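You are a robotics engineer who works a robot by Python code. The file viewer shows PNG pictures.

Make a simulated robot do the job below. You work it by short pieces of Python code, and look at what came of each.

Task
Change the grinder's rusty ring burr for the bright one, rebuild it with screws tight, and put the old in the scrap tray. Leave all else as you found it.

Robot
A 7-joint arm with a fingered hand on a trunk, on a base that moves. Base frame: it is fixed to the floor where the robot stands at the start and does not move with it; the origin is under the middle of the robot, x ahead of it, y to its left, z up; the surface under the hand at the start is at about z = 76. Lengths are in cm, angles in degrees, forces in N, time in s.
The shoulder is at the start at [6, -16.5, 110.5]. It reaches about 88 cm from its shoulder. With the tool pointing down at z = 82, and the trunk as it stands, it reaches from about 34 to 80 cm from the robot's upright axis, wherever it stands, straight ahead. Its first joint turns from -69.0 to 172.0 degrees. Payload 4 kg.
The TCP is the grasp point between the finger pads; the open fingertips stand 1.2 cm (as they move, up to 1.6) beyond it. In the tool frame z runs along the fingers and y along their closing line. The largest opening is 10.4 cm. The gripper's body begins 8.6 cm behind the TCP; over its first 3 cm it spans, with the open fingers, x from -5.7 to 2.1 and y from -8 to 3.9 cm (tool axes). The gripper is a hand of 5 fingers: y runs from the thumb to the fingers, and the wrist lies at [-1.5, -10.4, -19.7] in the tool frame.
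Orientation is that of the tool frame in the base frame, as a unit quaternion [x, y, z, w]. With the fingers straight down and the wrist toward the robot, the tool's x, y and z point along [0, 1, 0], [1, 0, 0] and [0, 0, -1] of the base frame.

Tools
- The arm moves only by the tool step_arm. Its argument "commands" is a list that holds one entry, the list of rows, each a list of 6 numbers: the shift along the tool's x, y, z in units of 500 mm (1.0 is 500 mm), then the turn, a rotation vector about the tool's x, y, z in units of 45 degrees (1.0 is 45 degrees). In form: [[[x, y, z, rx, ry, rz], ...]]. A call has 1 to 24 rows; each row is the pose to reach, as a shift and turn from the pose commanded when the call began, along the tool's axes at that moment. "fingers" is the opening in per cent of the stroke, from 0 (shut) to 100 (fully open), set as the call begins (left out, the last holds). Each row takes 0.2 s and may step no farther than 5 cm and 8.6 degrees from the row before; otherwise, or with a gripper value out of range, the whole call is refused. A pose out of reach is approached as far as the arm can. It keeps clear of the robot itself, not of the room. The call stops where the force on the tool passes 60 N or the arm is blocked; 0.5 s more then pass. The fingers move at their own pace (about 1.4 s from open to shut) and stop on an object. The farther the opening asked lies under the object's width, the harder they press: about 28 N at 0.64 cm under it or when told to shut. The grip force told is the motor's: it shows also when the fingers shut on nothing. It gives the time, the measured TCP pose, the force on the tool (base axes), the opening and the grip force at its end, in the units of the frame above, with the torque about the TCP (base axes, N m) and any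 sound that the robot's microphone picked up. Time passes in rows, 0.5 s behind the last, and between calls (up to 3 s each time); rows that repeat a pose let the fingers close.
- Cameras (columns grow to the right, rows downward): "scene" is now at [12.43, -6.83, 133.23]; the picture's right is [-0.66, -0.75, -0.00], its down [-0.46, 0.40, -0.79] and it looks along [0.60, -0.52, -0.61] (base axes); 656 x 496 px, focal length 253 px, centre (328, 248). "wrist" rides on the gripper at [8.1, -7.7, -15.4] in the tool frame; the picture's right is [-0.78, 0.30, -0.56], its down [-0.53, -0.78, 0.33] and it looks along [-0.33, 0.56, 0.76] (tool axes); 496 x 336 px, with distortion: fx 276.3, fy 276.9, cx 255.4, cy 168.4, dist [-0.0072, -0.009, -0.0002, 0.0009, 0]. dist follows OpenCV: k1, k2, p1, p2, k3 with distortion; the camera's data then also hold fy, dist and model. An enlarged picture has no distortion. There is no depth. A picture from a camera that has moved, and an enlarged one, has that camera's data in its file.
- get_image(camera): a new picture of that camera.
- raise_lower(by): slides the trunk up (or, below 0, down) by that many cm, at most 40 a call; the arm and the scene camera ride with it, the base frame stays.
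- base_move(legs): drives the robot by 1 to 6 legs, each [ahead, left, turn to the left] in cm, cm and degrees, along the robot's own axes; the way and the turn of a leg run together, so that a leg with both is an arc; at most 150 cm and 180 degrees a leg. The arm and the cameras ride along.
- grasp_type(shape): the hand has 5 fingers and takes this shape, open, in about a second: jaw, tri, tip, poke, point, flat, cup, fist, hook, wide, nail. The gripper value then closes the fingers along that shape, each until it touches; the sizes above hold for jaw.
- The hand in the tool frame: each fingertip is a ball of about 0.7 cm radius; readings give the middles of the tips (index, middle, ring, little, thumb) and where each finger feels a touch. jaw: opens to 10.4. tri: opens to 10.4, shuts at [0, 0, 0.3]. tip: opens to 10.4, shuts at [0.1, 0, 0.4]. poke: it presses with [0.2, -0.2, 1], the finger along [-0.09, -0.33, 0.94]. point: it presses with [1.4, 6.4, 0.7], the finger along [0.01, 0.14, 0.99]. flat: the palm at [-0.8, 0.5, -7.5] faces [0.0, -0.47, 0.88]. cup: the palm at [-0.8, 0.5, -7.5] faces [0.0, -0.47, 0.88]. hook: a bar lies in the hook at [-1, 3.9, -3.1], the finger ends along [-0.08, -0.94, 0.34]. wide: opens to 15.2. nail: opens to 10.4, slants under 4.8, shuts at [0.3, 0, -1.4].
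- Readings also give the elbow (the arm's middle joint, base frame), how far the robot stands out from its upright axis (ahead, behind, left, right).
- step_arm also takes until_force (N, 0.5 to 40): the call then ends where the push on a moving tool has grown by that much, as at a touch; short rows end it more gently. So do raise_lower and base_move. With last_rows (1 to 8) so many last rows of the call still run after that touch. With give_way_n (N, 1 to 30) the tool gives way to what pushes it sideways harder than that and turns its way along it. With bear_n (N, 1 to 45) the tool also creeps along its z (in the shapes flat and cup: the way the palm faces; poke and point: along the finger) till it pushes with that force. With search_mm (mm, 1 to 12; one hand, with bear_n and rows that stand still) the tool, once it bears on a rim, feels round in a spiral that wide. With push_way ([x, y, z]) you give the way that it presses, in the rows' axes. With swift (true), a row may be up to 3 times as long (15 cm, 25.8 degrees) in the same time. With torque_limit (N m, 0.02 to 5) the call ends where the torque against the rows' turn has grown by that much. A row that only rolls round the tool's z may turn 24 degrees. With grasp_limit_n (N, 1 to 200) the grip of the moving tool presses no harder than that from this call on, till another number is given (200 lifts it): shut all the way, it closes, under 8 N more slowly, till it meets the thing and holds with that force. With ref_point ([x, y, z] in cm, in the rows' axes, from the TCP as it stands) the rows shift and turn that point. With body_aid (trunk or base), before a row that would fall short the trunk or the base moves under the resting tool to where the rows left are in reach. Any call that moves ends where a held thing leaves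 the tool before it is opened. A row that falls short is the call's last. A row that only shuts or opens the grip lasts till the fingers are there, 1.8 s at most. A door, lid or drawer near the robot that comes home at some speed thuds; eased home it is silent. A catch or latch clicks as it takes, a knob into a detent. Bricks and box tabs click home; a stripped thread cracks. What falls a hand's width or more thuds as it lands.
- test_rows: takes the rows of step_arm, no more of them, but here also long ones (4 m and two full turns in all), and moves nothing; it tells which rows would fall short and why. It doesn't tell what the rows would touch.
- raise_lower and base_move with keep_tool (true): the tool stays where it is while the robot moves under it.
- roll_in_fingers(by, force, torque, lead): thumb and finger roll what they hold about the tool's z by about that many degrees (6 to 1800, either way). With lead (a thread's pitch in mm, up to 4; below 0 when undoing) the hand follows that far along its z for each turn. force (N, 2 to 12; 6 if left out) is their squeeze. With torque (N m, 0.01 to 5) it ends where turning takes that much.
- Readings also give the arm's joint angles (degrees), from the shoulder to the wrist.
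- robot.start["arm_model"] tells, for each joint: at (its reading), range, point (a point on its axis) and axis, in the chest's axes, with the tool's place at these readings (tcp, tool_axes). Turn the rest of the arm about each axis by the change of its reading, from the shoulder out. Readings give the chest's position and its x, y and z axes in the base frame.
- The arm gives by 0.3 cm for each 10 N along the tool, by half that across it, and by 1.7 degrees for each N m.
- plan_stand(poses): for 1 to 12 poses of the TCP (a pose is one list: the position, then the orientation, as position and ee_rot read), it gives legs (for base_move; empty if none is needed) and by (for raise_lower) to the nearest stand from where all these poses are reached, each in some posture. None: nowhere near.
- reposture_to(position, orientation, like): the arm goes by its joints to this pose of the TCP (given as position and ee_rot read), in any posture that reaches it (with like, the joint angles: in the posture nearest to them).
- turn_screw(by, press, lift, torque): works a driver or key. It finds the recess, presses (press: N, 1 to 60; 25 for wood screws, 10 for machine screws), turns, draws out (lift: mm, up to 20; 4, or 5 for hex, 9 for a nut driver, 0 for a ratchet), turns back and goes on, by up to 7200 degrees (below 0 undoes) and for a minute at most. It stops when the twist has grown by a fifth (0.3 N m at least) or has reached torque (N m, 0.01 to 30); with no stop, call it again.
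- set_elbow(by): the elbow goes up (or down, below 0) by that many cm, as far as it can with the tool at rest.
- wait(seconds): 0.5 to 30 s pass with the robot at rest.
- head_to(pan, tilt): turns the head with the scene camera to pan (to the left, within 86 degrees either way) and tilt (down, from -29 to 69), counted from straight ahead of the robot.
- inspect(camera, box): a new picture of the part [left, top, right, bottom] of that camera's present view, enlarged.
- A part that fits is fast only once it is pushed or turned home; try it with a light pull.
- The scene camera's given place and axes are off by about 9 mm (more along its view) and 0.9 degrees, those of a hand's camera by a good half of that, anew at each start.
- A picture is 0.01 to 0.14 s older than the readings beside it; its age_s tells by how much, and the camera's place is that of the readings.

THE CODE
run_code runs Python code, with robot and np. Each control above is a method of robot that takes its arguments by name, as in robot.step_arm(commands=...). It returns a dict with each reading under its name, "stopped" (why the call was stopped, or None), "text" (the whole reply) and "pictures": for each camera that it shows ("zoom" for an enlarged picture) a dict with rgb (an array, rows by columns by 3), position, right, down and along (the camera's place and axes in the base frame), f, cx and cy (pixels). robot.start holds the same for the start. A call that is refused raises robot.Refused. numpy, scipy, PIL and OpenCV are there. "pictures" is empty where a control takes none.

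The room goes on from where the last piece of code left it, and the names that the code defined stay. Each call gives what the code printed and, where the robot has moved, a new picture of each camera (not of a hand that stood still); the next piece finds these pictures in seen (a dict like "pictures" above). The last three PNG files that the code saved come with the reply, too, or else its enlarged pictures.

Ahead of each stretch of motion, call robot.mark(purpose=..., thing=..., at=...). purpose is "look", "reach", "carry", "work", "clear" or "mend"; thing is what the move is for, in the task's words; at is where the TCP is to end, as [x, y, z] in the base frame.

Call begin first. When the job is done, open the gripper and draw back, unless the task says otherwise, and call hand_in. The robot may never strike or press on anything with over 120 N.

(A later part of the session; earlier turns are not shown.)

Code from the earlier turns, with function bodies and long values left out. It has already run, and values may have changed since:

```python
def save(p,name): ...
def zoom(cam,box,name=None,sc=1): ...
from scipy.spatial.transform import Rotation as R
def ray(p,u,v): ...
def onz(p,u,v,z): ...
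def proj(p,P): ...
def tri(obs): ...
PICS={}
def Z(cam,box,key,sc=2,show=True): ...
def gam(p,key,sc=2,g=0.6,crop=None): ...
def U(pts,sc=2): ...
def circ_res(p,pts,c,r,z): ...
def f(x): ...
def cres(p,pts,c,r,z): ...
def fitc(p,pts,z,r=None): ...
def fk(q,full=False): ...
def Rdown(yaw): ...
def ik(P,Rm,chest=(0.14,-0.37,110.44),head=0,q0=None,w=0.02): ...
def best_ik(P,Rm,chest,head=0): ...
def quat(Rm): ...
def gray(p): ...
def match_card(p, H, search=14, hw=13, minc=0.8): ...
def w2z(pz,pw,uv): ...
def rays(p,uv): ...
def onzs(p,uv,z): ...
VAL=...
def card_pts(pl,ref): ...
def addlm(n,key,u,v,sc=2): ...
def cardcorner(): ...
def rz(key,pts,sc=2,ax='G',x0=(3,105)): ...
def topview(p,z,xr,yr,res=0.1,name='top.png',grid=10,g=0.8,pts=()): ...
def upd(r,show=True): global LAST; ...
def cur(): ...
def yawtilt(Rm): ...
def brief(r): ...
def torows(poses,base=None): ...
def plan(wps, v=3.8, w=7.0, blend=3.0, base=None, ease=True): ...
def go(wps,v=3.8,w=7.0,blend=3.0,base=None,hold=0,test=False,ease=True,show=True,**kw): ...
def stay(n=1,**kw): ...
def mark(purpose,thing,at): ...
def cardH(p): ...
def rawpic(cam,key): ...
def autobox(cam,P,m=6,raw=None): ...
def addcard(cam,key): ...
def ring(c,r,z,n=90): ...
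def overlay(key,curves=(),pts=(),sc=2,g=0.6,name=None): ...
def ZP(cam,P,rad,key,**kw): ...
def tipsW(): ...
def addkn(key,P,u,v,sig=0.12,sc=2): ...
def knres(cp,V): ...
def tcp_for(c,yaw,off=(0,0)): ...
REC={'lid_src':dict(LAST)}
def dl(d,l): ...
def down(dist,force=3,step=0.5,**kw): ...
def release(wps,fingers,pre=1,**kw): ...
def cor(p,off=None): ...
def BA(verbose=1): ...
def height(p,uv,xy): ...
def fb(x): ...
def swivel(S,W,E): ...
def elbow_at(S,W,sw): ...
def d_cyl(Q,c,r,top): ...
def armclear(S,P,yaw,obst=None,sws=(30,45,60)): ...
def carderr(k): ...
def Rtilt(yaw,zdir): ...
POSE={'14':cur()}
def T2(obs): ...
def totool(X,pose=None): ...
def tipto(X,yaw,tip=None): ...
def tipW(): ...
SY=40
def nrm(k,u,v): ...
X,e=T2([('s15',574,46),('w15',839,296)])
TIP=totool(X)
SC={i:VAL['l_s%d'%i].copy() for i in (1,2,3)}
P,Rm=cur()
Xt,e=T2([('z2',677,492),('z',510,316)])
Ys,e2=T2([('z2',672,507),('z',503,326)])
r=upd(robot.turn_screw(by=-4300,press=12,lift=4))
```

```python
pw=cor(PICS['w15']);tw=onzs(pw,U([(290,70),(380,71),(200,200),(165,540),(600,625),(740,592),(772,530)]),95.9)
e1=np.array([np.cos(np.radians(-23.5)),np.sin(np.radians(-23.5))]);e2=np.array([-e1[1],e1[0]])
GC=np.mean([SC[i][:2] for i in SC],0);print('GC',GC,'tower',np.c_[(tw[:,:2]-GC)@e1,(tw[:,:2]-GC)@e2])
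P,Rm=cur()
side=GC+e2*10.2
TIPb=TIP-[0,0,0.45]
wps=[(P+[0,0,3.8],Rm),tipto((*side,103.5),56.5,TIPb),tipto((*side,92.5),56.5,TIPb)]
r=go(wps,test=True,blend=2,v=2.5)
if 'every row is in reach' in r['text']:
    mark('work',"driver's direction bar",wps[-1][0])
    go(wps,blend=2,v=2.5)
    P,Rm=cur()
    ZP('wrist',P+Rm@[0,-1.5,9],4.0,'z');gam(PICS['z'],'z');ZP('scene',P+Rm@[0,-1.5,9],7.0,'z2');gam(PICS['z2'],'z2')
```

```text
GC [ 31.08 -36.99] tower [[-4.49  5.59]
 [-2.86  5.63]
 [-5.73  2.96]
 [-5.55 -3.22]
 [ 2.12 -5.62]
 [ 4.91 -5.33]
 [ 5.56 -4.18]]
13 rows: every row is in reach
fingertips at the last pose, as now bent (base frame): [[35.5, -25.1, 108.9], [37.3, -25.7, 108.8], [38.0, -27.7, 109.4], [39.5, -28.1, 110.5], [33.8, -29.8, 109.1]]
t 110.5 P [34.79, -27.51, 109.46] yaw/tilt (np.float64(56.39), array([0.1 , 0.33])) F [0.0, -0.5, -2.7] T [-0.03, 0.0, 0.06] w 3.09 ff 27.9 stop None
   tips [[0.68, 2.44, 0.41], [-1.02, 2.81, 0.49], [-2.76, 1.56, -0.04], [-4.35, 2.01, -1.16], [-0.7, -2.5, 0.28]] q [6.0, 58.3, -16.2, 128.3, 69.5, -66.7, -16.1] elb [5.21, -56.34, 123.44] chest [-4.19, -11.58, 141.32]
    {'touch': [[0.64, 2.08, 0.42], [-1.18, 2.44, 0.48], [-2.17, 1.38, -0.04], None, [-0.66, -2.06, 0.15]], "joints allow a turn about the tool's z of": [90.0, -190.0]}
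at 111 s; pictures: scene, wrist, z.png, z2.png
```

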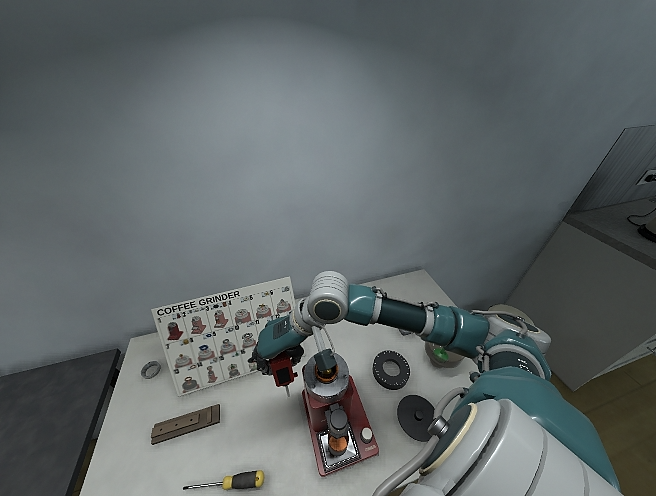

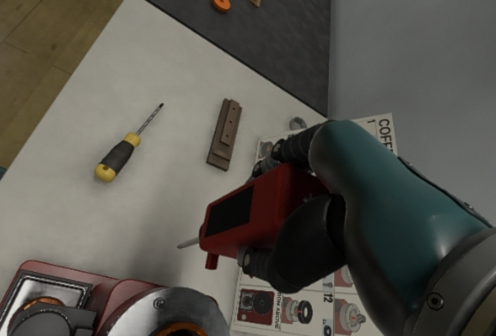

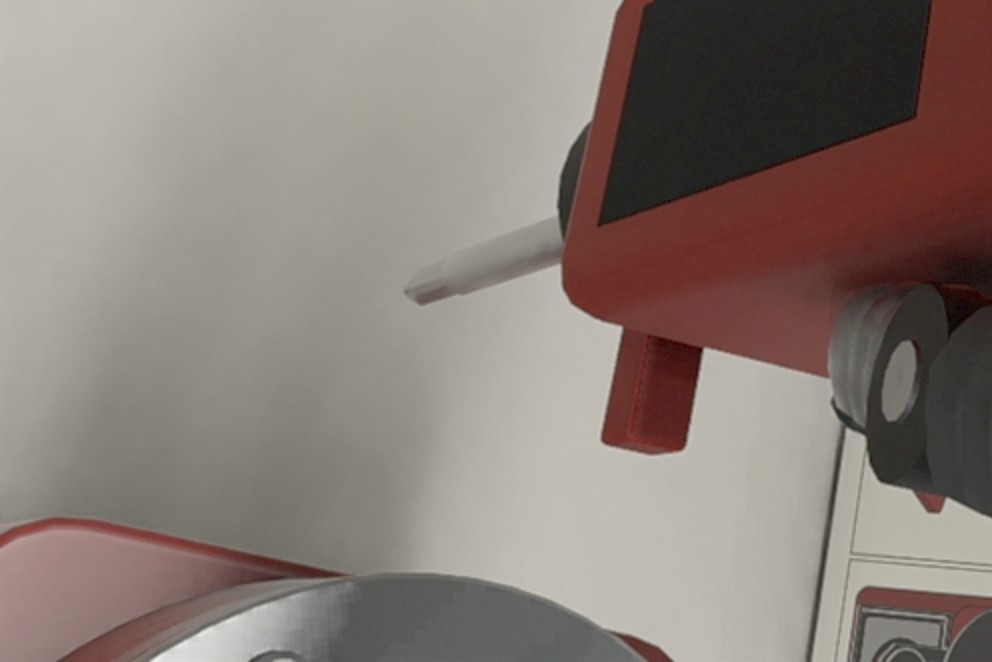

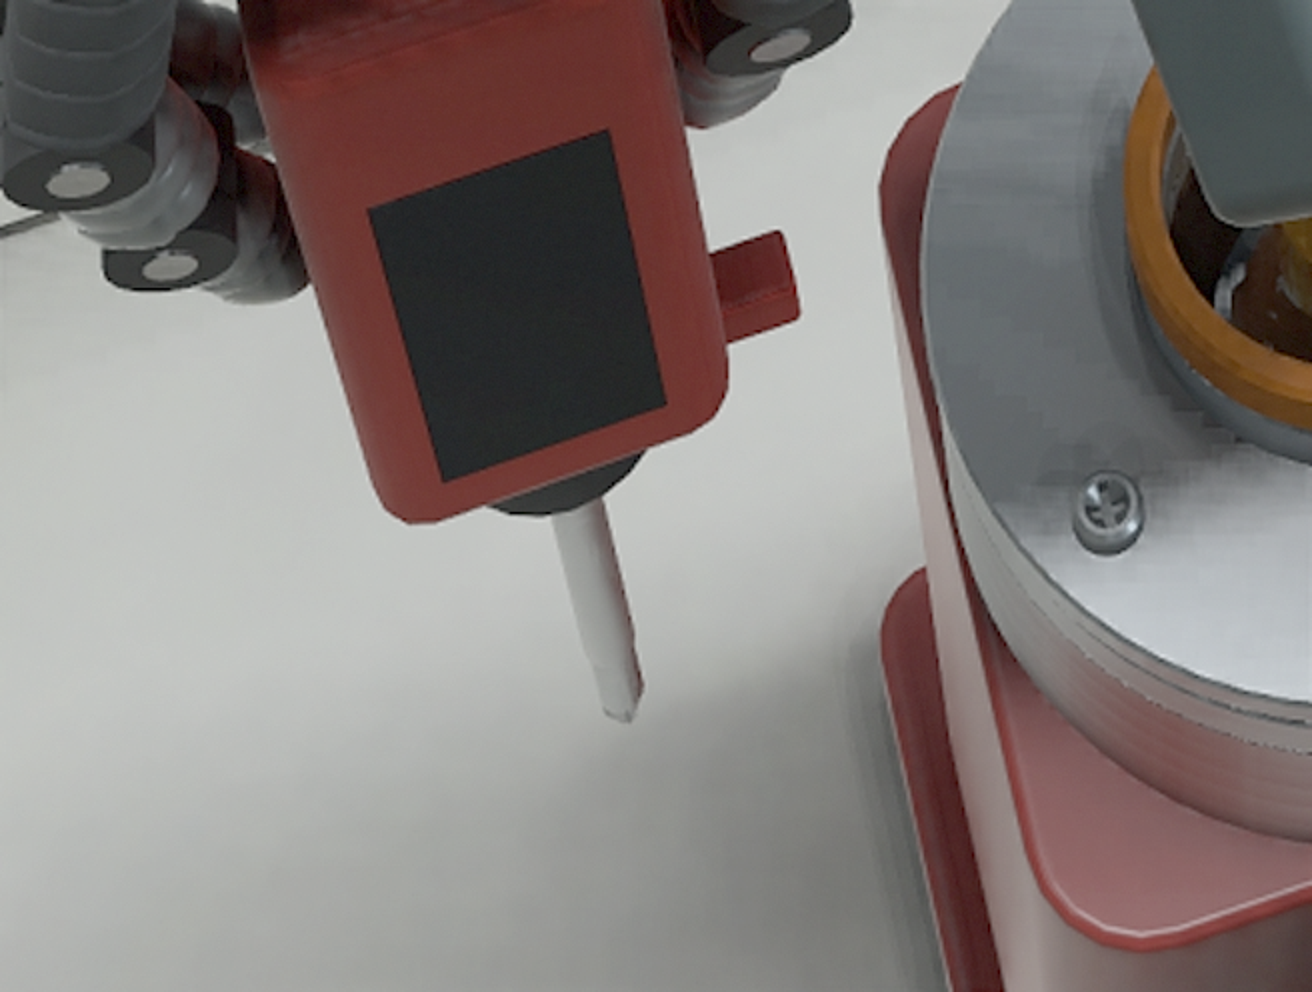

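```python
PICS['w16']=PICS['z'];PICS['s16']=PICS['z2'];POSE['16']=cur()
pts={}
for n,a,b in [('padBF',(666,404),(598,226)),('padTF',(609,130),(917,116)),('padBB',(442,482),(645,3)),('barTN',(794,286),(640,450)),('barTF',(780,230),(685,449)),('barBN',(801,316),(602,441)),('tip',(627,722),(405,292))]:
    X,e=T2([('s16',*a),('w16',*b)]);pts[n]=X;print(n,X,np.round(e[0],2),totool(X),'rel',((X[:2]-GC)@e1).round(2),((X[:2]-GC)@e2).round(2))
# heights of the standing driver, from the earlier side-on view
pk=cor(PICS['s13']);Pq,Rq=np.array(REC['drv_src']['position']),R.from_quat(REC['drv_src']['ee_rot']).as_matrix()
def onplane_tool(p,uv,pose,axis,val):
    o,d=rays(p,U([uv]));o=(o-pose[0])@pose[1];d=d[0]@pose[1];return o+d*(val-o[axis])/d[axis]
for n,uv,ax,val in [('pad bottom front',(606,698),0,1.85),('pad top front',(619,352),0,1.85),('body bottom',(740,742),1,-2.05),('bar end top L',(772,826),1,-3.0),('bar end bot L',(773,869),1,-3.0),('bar end top R',(815,808),1,-3.0)]:
    print(n,onplane_tool(pk,uv,(Pq,Rq),ax,val))
print('screw3 now',onzs(cor(PICS['s16']),U([(1108,500)]),100.14))
```

```text
padBF [ 32.9  -28.04 105.3 ] 0.02 [ 1.27 -1.51  4.15] rel -1.89 8.94
padTF [ 32.96 -28.06 111.73] 0.02 [ 1.22 -1.46 -2.27] rel -1.83 8.94
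padBB [ 33.82 -25.63 105.38] 0.02 [1.84 1.01 4.09] rel -2.01 11.52
barTN [ 34.18 -30.49 102.7 ] 0.08 [-1.16 -2.86  6.74] rel 0.26 7.2
barTF [ 34.47 -30.58 103.45] 0.02 [-1.44 -2.77  6.  ] rel 0.56 7.23
barBN [ 33.75 -30.31 102.77] 0.02 [-0.7  -2.95  6.67] rel -0.21 7.19
tip [ 35.21 -27.58  92.45] 0.03 [-0.42  0.08 17.01] rel 0.04 10.29
pad bottom front [ 1.85 -0.84  4.68]
pad top front [ 1.85 -0.77 -1.81]
body bottom [ 0.36 -2.05  5.26]
bar end top L [ 0.4  -3.    6.08]
bar end bot L [ 0.33 -3.    6.99]
bar end top R [-0.33 -3.    6.1 ]
screw3 now [[ 30.53 -32.42 100.14]]
at 111 s; pictures: none, as the robot has not moved
```

```python
P,Rm=cur()
go([(P+[*(-0.9*e2),-3.7],Rm)],v=1.6)
P,Rm=cur();P16=P.copy()
ps=[(P+np.r_[-e2*0.2*(i+1),0],Rm) for i in range(11)]
r=upd(robot.step_arm(commands=[torows(ps)],until_force=8))
print(r['text'].split('\n')[-3:],(cur()[0]-P16)[:2]@e2)
P,Rm=cur()
ZP('wrist',P+Rm@[0,-1.5,9],4.0,'z');gam(PICS['z'],'z');ZP('scene',P+Rm@[0,-1.5,9],7.0,'z2');gam(PICS['z2'],'z2')
```

```text
t 111.7 P [34.48, -28.4, 105.73] yaw/tilt (np.float64(56.39), array([0.1 , 0.33])) F [-0.1, 0.5, -2.8] T [0.0, 0.03, 0.01] w 3.09 ff 27.8 stop None
   tips [[0.68, 2.44, 0.41], [-1.02, 2.81, 0.49], [-2.76, 1.56, -0.04], [-4.35, 2.01, -1.16], [-0.57, -2.42, 0.17]] q [1.1, 58.1, -16.9, 125.2, 67.8, -61.6, -20.6] elb [3.81, -56.11, 122.97] chest [-4.21, -11.58, 141.33]
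    {'touch': [[0.58, 2.03, 0.42], [-1.16, 2.38, 0.49], [-2.21, 1.42, -0.1], None, [-0.47, -2.01, 0.22]], "joints allow a turn about the tool's z of": [130.0, -190.0]}
t 114.2 P [33.7, -30.15, 105.68] yaw/tilt (np.float64(56.53), array([0.37, 0.84])) F [2.8, 4.5, -2.9] T [0.29, -0.14, 0.0] w 3.15 ff 27.8 stop None
   tips [[0.7, 2.53, 0.46], [-1.17, 2.9, 0.43], [-2.68, 1.52, -0.14], [-4.35, 2.01, -1.16], [-0.51, -2.48, 0.14]] q [-4.9, 62.3, -12.4, 125.5, 71.9, -57.3, -23.8] elb [2.09, -57.07, 125.18] chest [-4.15, -11.46, 141.35]
    {'touch': [[0.64, 2.17, 0.44], [-1.23, 2.36, 0.46], [-2.24, 1.52, -0.13], None, [-0.49, -2.03, 0.21]], "joints allow a turn about the tool's z of": [140.0, -190.0], 'heard': 'click'}
['chest axes: [[1.0, 0.0025, -0.002], [-0.0025, 1.0, 0.0024], [0.002, -0.0024, 1.0]]', 'head pan, tilt: [-41.1, 37.3]', 'heard: click'] -1.9158794039356568
at 114 s; pictures: scene, wrist, z.png, z2.png
```

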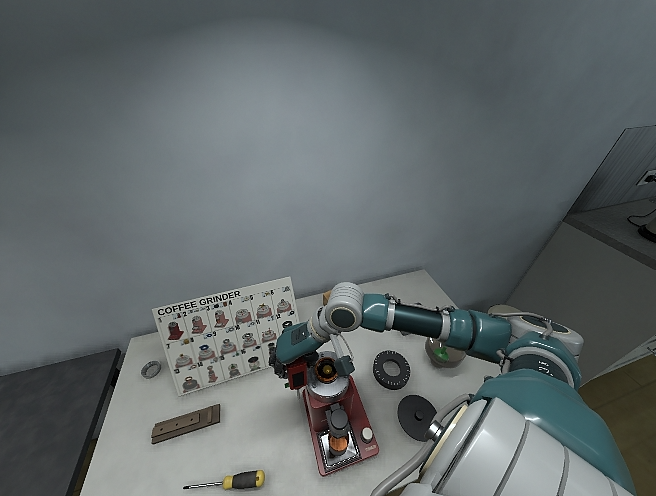

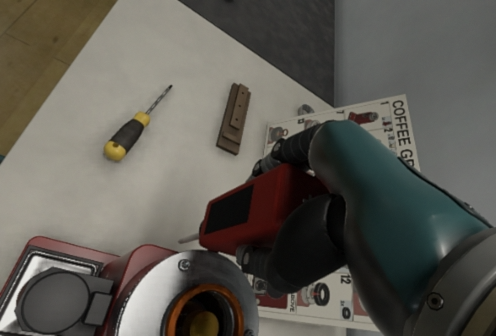

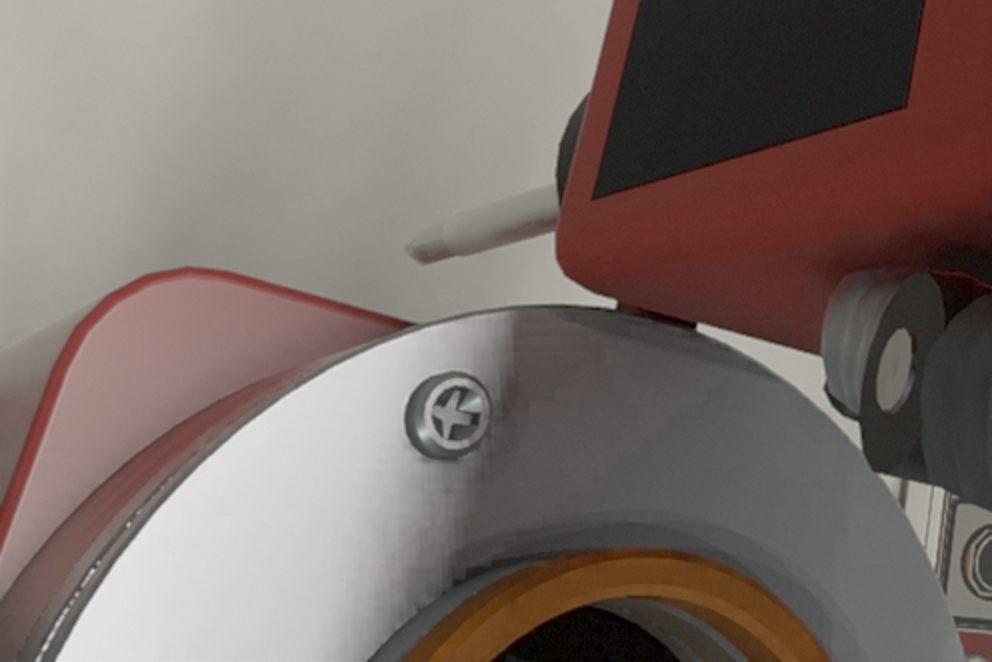

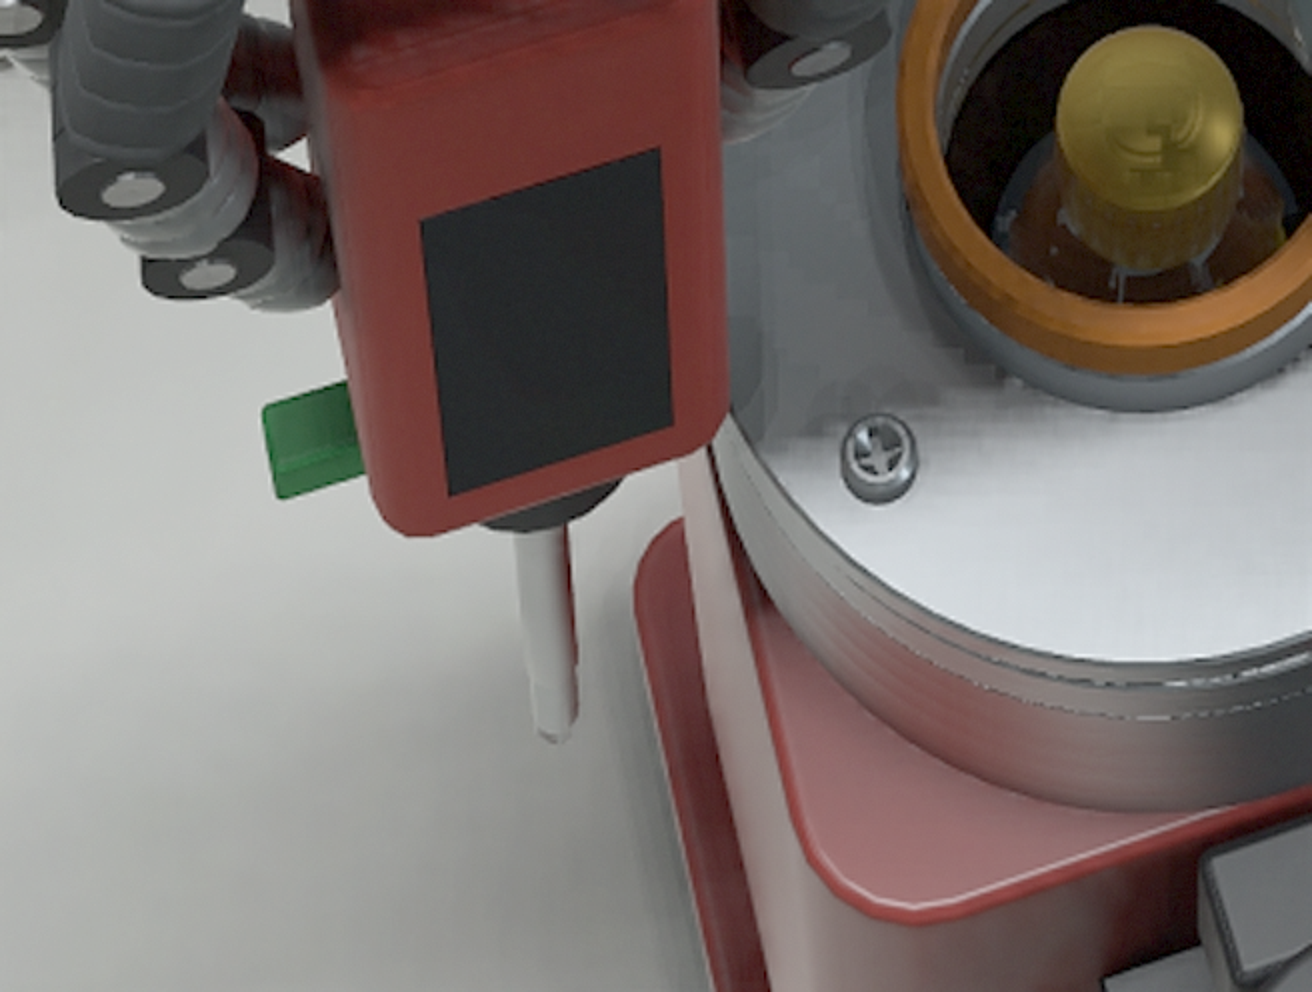

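```python
TIP=np.array([-0.42,0.15,17.0]);SY=45
P,Rm=cur()
mark('reach','screw 3',tipto(SC[3]+[0,0,0.8],SY)[0])
wps=[(P+np.r_[e2*1.6,0.3],Rdown(56.5)),(np.r_[P[:2]+e2*1.6,120.0],Rdown(54)),tipto(SC[3]+[0,0,3.0],SY),tipto(SC[3]+[0,0,0.9],SY)]
go(wps,v=2.6,blend=1.2)
def look(X,rad=2.0,kw='zw',ks='zs',pts=None):
    pts=[tipW(),X] if pts is None else pts
    ZP('wrist',X,rad,kw);overlay(kw,pts=pts);ZP('scene',X,rad,ks);overlay(ks,pts=pts)
    for k in (kw,ks): print(k,[((proj(cor(PICS[k]),q)+0.5)*2-0.5).round(0) for q in pts])
look(SC[3])
```

```text
t 116.9 P [30.13, -32.15, 117.97] yaw/tilt (np.float64(44.82), array([-0.2 , -0.78])) F [-0.5, 0.2, -2.7] T [-0.01, -0.03, -0.03] w 3.14 ff 28.1 stop None
   tips [[0.7, 2.53, 0.46], [-1.02, 2.89, 0.48], [-2.68, 1.61, -0.02], [-4.35, 2.01, -1.16], [-0.51, -2.48, 0.14]] q [-14.4, 64.7, 18.0, 141.5, 77.1, -74.1, -3.2] elb [-0.36, -58.58, 127.48] chest [-4.41, -11.51, 141.35]
    {'touch': [[0.61, 2.11, 0.38], [-1.17, 2.48, 0.45], [-2.21, 1.58, -0.02], None, [-0.41, -2.02, 0.21]], "joints allow a turn about the tool's z of": [0.0, -210.0]}
zw [array([554., 352.]), array([518., 338.])]
zs [array([707., 451.]), array([687., 502.])]
at 117 s; pictures: scene, wrist, zw.png, zs.png
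```

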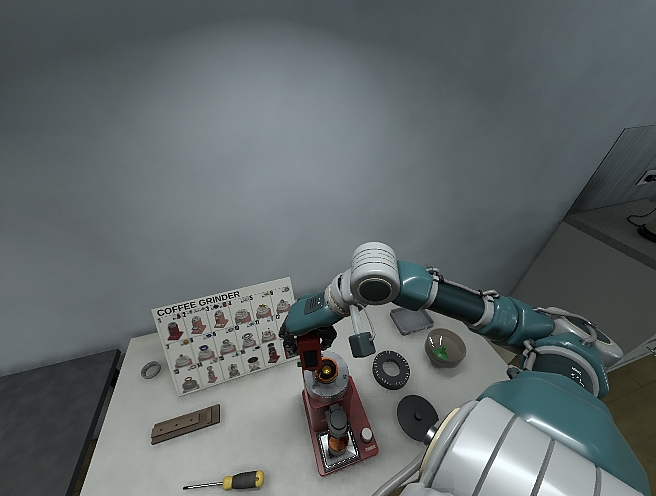

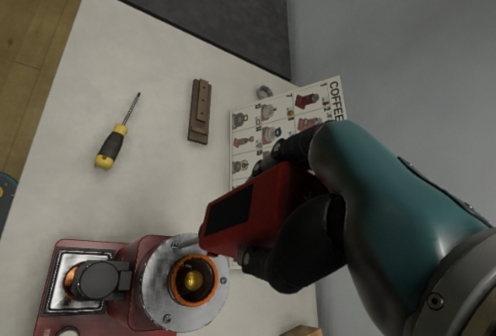

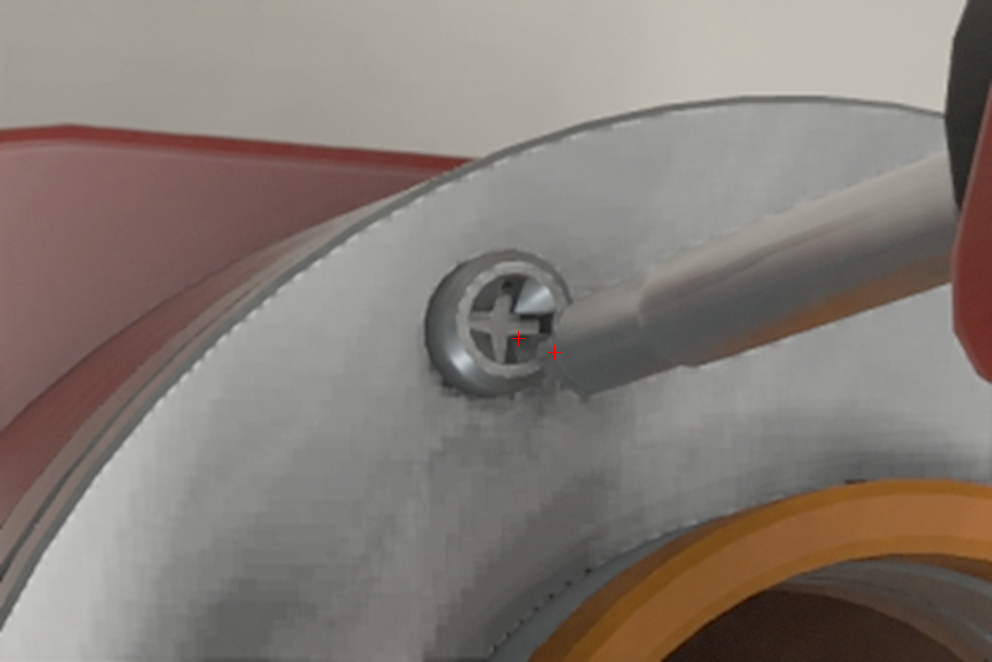

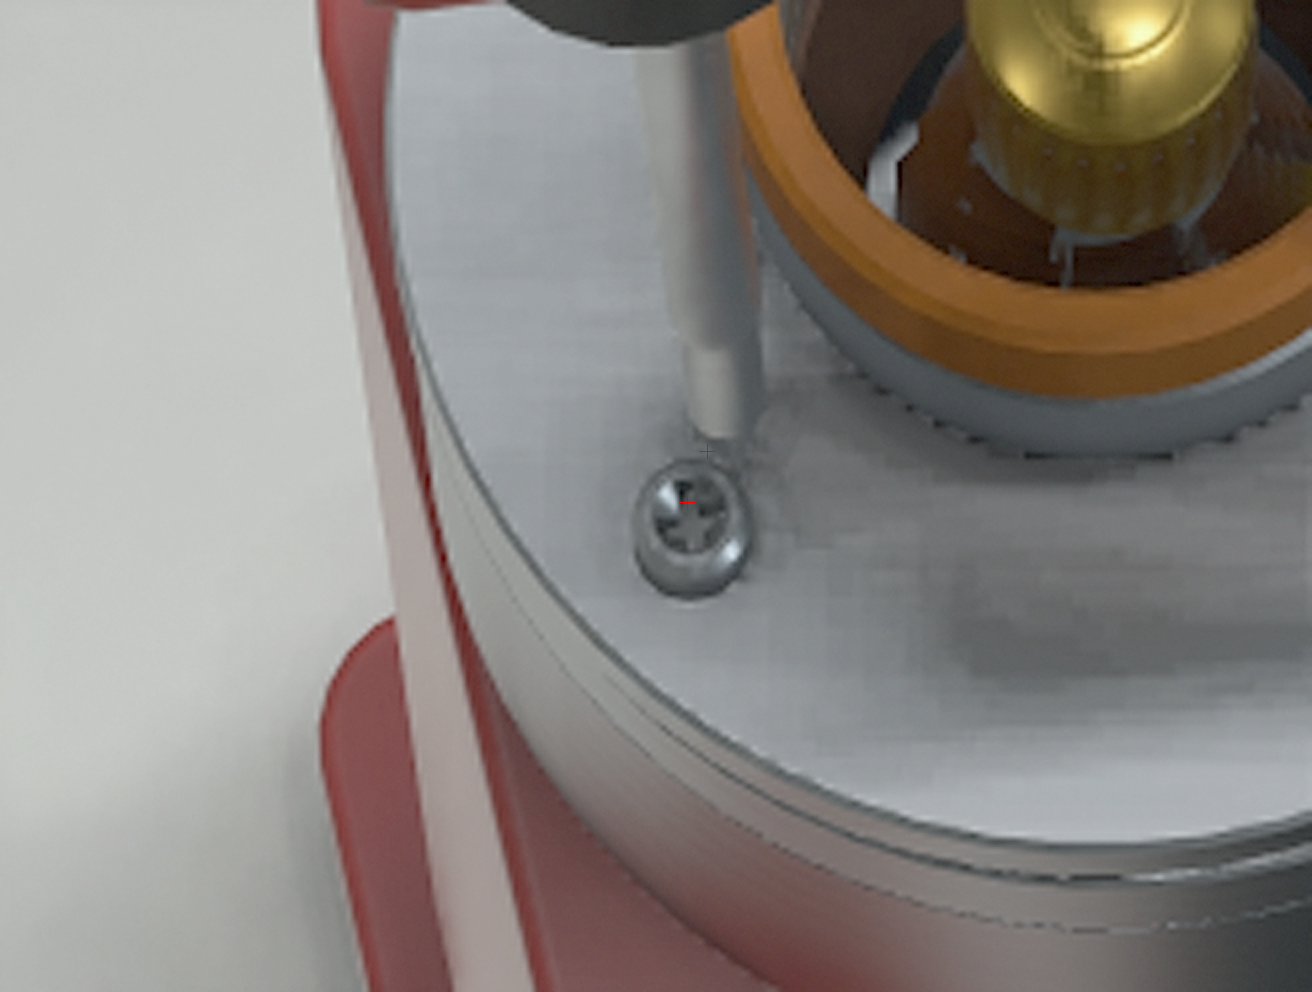

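```python
def rel(tw,ts,sw,ss,h=None,kw='zw',ks='zs',Ls=None):
    # tip and screw from one pair; the screw's height is known
    Y,e2_=T2([(ks,*ss),(kw,*sw)]);X,e=T2([(ks,*ts),(kw,*tw)])
    print('tip',X,round(e[0],2),'target',Y,round(e2_[0],2),'diff',X-Y,'tip in tool',totool(X))
    return X,Y
X,Y=rel((545,364),(731,455),(513,320),(688,514))
P,Rm=cur();tipl=totool(X)
goal=tipto(np.r_[Y[:2],Y[2]+0.6],55,tipl)
go([goal],v=1.0,w=3.5,hold=1)
TIP=tipl+[0,0,SC[3][2]-Y[2]]*np.array([0,0,-1])
look(SC[3])
```

```text
tip [ 30.25 -32.61 101.31] 0.03 target [ 30.42 -32.3  100.49] 0.03 diff [-0.17 -0.31  0.82] tip in tool [-0.29 -0.04 16.66]
t 118.4 P [30.31, -32.25, 118.06] yaw/tilt (np.float64(55.2), array([-0.22,  0.07])) F [-0.7, -0.8, -3.2] T [-0.01, 0.01, -0.01] w 3.14 ff 28.0 stop None
   tips [[0.7, 2.53, 0.46], [-1.02, 2.89, 0.48], [-2.68, 1.61, -0.02], [-4.35, 2.01, -1.16], [-0.51, -2.48, 0.14]] q [-12.4, 65.9, 16.2, 137.3, 85.4, -73.3, -16.0] elb [0.4, -58.66, 127.99] chest [-4.4, -11.51, 141.35]
    {'touch': [[0.61, 2.04, 0.44], [-1.14, 2.39, 0.5], [-2.32, 1.51, -0.14], None, [-0.45, -2.0, 0.25]], "joints allow a turn about the tool's z of": [20.0, -190.0]}
zw [array([540., 317.]), array([513., 328.])]
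zs [array([693., 462.]), array([688., 503.])]
at 118 s; pictures: scene, wrist, zw.png, zs.png
```

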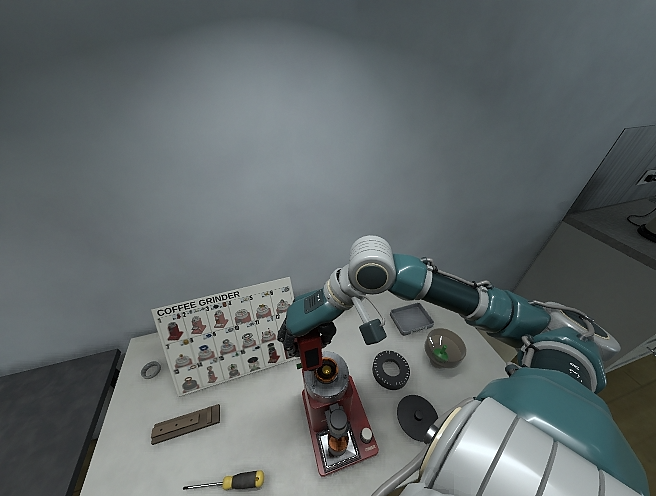

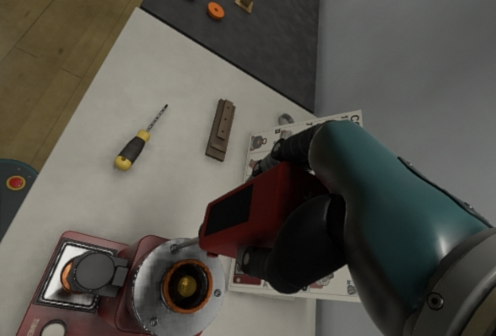

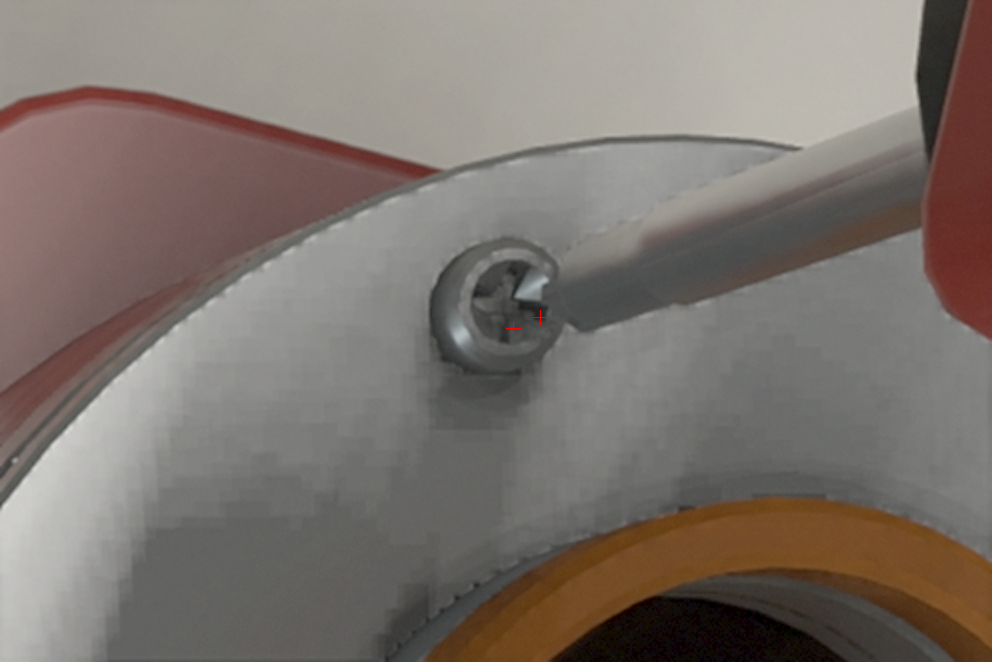

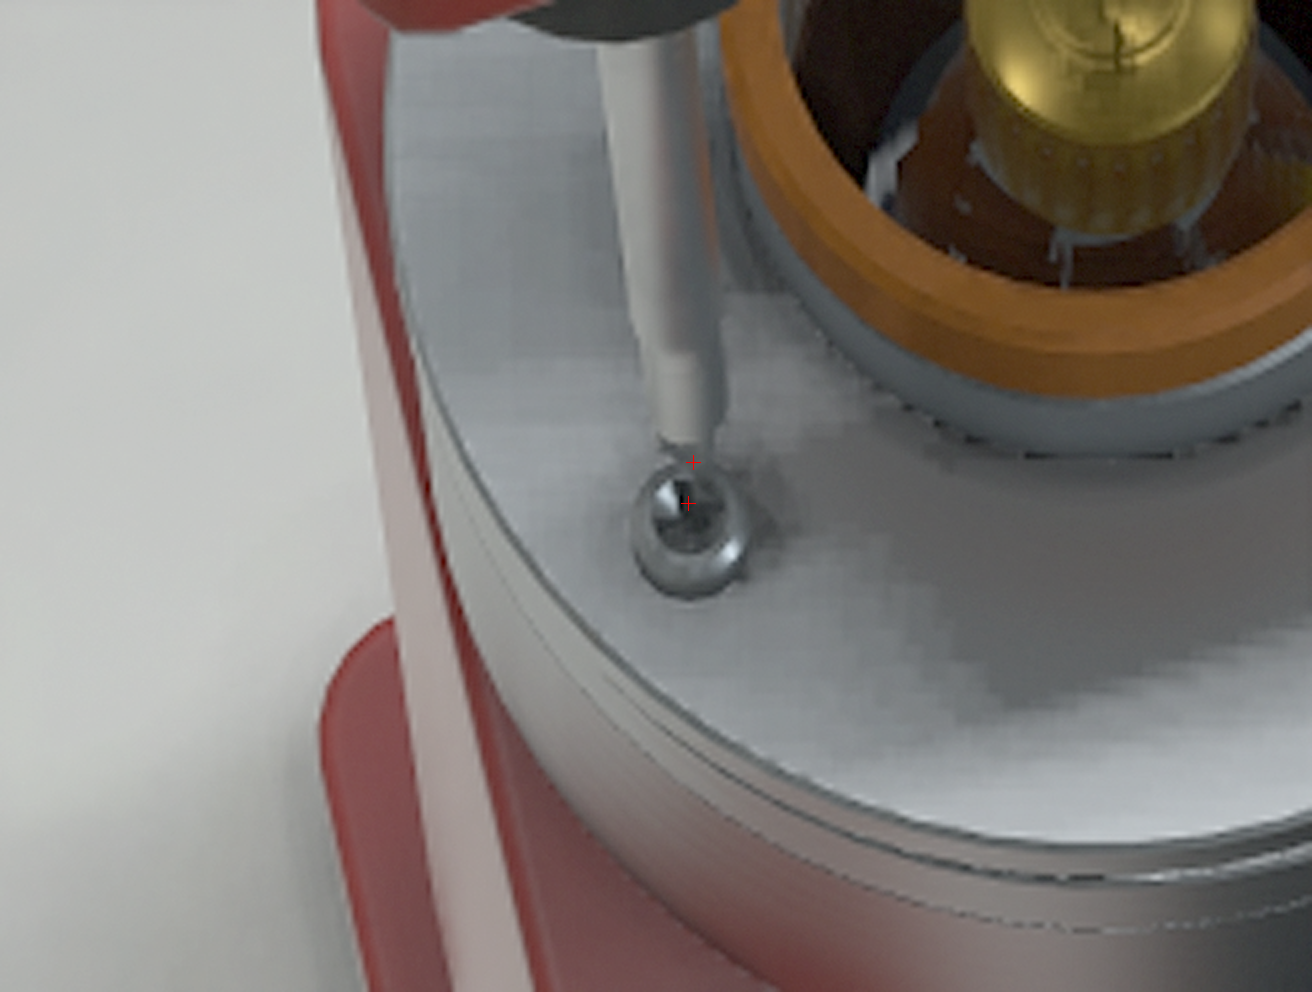

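```python
X,Y=rel((544,303),(693,460),(514,301),(688,514))
mark('work','screw 3',cur()[0])
r=upd(robot.turn_screw(by=-4300,press=12,lift=4))
print(tipW())
look(SC[3]+[0,0,0.6],pts=[])
```

```text
tip [ 30.37 -32.36 101.37] 0.01 target [ 30.39 -32.28 100.62] 0.05 diff [-0.02 -0.09  0.76] tip in tool [-0.18 -0.04 16.69]
t 142.7 P [30.21, -32.5, 117.13] yaw/tilt (np.float64(55.09), array([0.14, 0.07])) F [0.1, 0.5, -3.0] T [-0.01, 0.02, 0.0] w 3.16 ff 28.2 stop it comes no further out
   tips [[0.7, 2.53, 0.46], [-1.12, 2.7, 0.48], [-2.81, 1.54, -0.06], [-4.35, 2.01, -1.16], [-0.18, -2.48, 0.18]] q [-14.0, 64.9, 16.5, 137.0, 84.3, -72.8, -17.3] elb [0.1, -58.59, 127.48] chest [-4.41, -11.51, 141.35]
    {'touch': [[0.55, 2.0, 0.41], [-1.07, 2.33, 0.44], None, None, [-0.17, -2.02, 0.12]], 'turned': 0.0}
[ 30.47 -32.68 100.11]
zw []
zs []
at 143 s; pictures: scene, wrist, zw.png, zs.png
```

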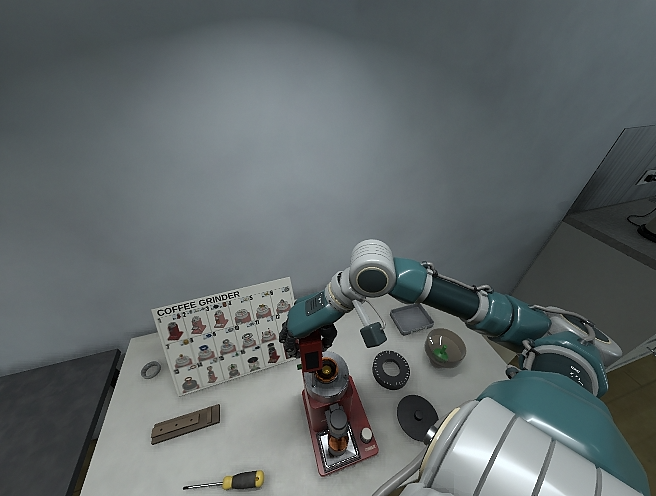

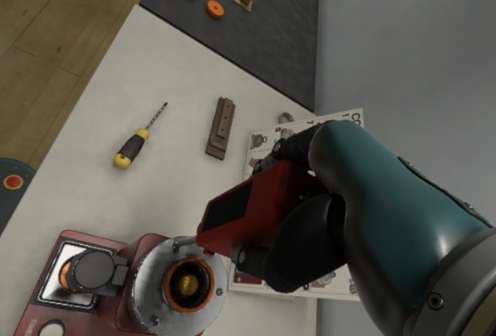

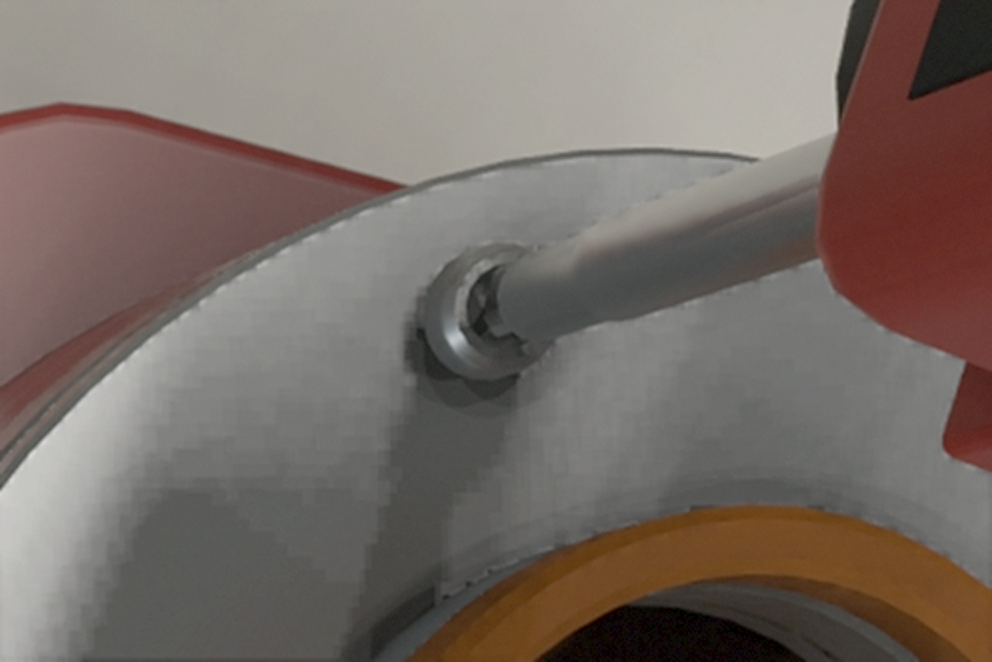

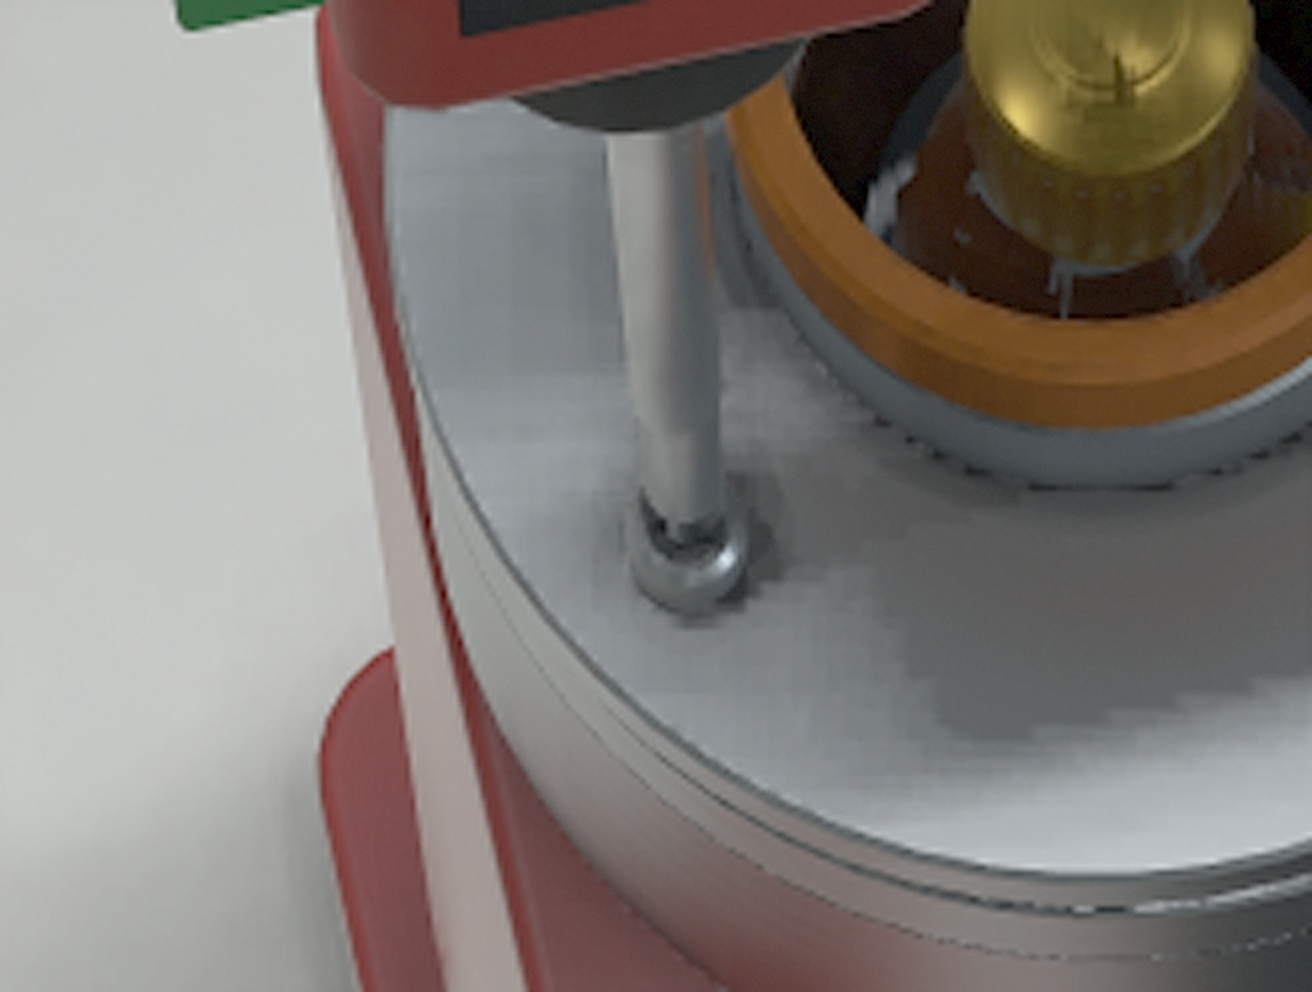

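```python
r=upd(robot.turn_screw(by=-360,press=5,lift=18))
print(tipW())
look(SC[3]+[0,0,1.2],pts=[])
```

```text
t 236.4 P [30.01, -32.58, 117.12] yaw/tilt (np.float64(120.96), array([-0.17,  0.19])) F [-0.2, 0.1, -2.6] T [0.01, -0.01, -0.04] w 3.16 ff 27.8 stop the bit has found no recess
   tips [[0.7, 2.53, 0.46], [-1.12, 2.74, 0.34], [-2.81, 1.54, -0.06], [-4.35, 2.01, -1.16], [-0.18, -2.48, 0.18]] q [29.6, 63.7, -25.2, 117.7, 109.8, -99.2, -74.9] elb [11.01, -57.85, 128.66] chest [-4.26, -11.52, 141.4]
    {'touch': [[0.55, 2.08, 0.4], [-1.18, 2.27, 0.38], None, None, [-0.06, -2.08, 0.28]], 'turned': 0.0}
[ 30.23 -32.41 100.1 ]
zw []
zs []
at 236 s; pictures: scene, wrist, zw.png, zs.png
```

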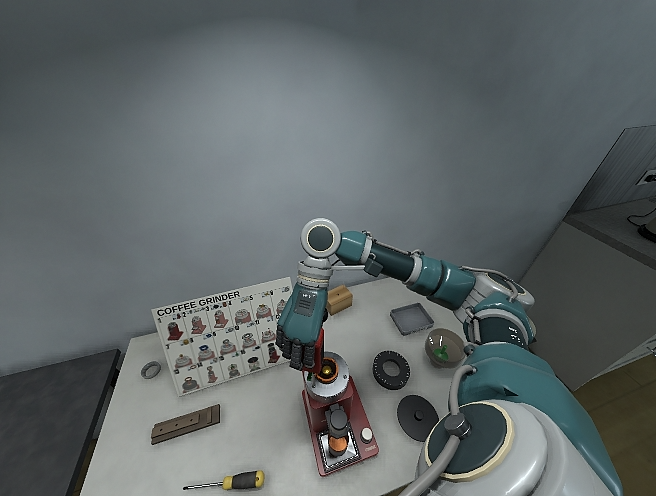

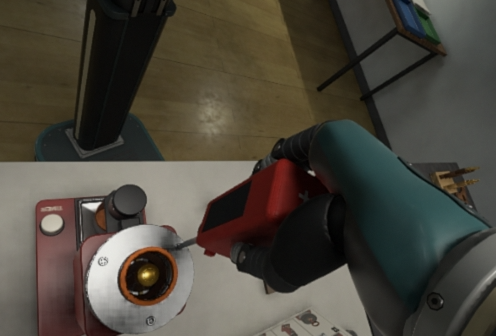

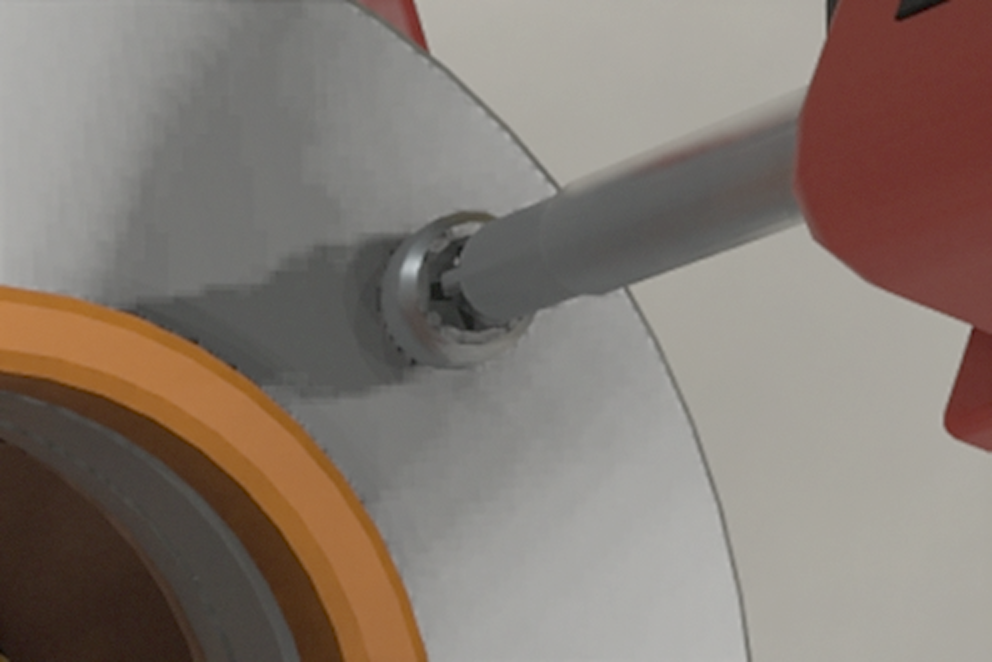

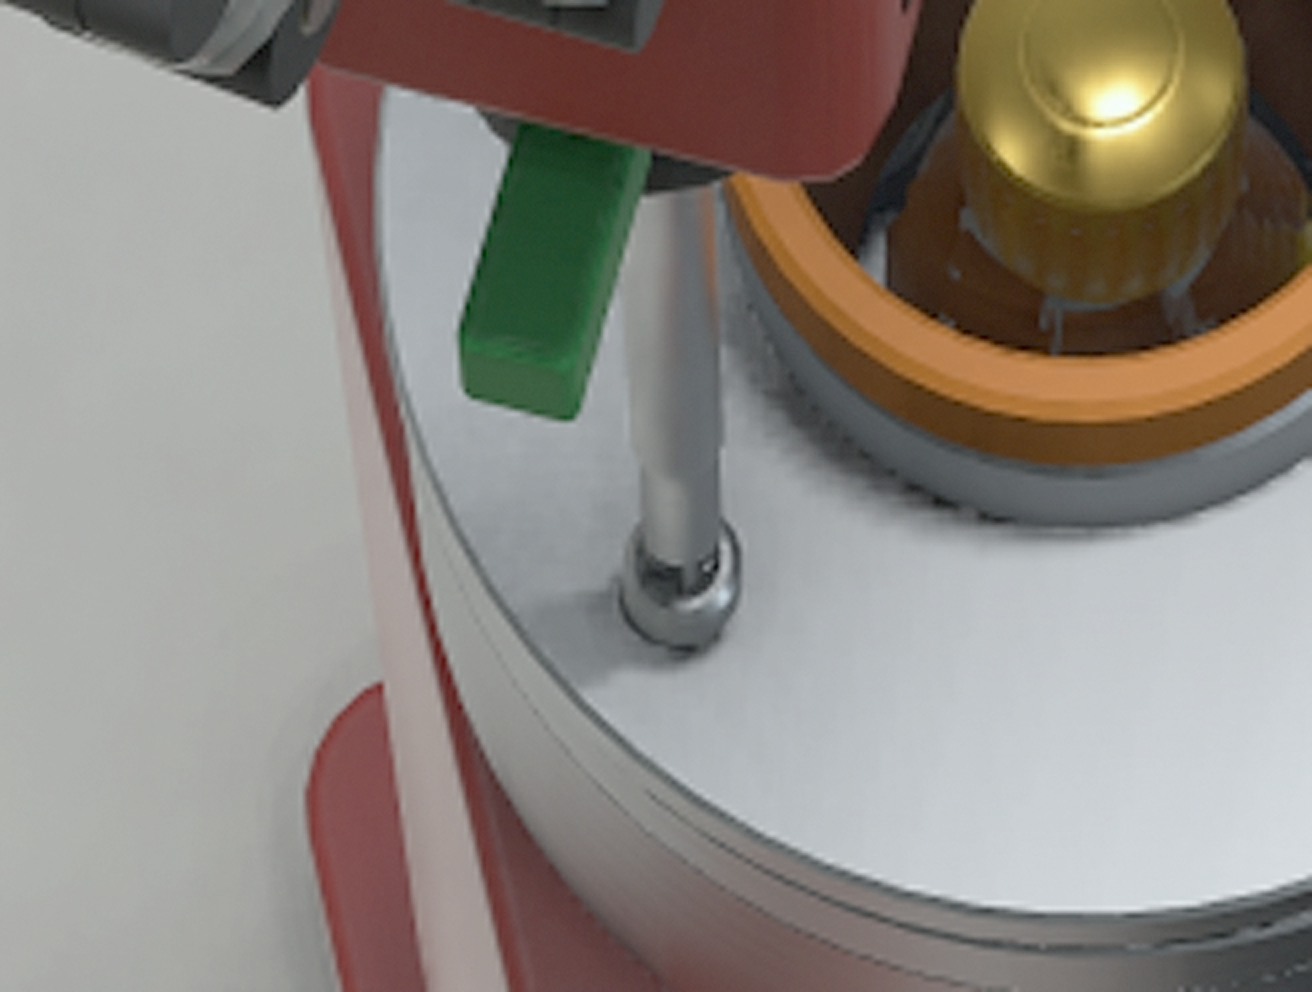

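```python
mark('carry','screw 3',cur()[0]+[0,0,2.5])
P,Rm=cur()
go([(P+[0,0,2.2],Rm)],v=0.45,ease=False)
look(SC[3]+[0,0,1.6],rad=2.4,pts=[])
```

```text
t 237.7 P [30.02, -32.46, 119.4] yaw/tilt (np.float64(120.96), array([-0.14,  0.08])) F [-0.3, 0.5, -3.4] T [0.05, 0.04, -0.02] w 3.16 ff 28.2 stop None
   tips [[0.7, 2.53, 0.46], [-1.12, 2.74, 0.34], [-2.81, 1.54, -0.06], [-4.35, 2.01, -1.16], [-0.18, -2.48, 0.18]] q [32.6, 63.7, -24.5, 118.2, 112.3, -101.2, -72.2] elb [11.41, -57.59, 129.26] chest [-4.27, -11.53, 141.4]
    {'touch': [[0.63, 2.05, 0.37], [-1.11, 2.26, 0.4], None, None, [-0.16, -2.06, 0.23]], "joints allow a turn about the tool's z of": [70.0, -130.0]}
zw []
zs []
at 238 s; pictures: scene, wrist, zw.png, zs.png
```

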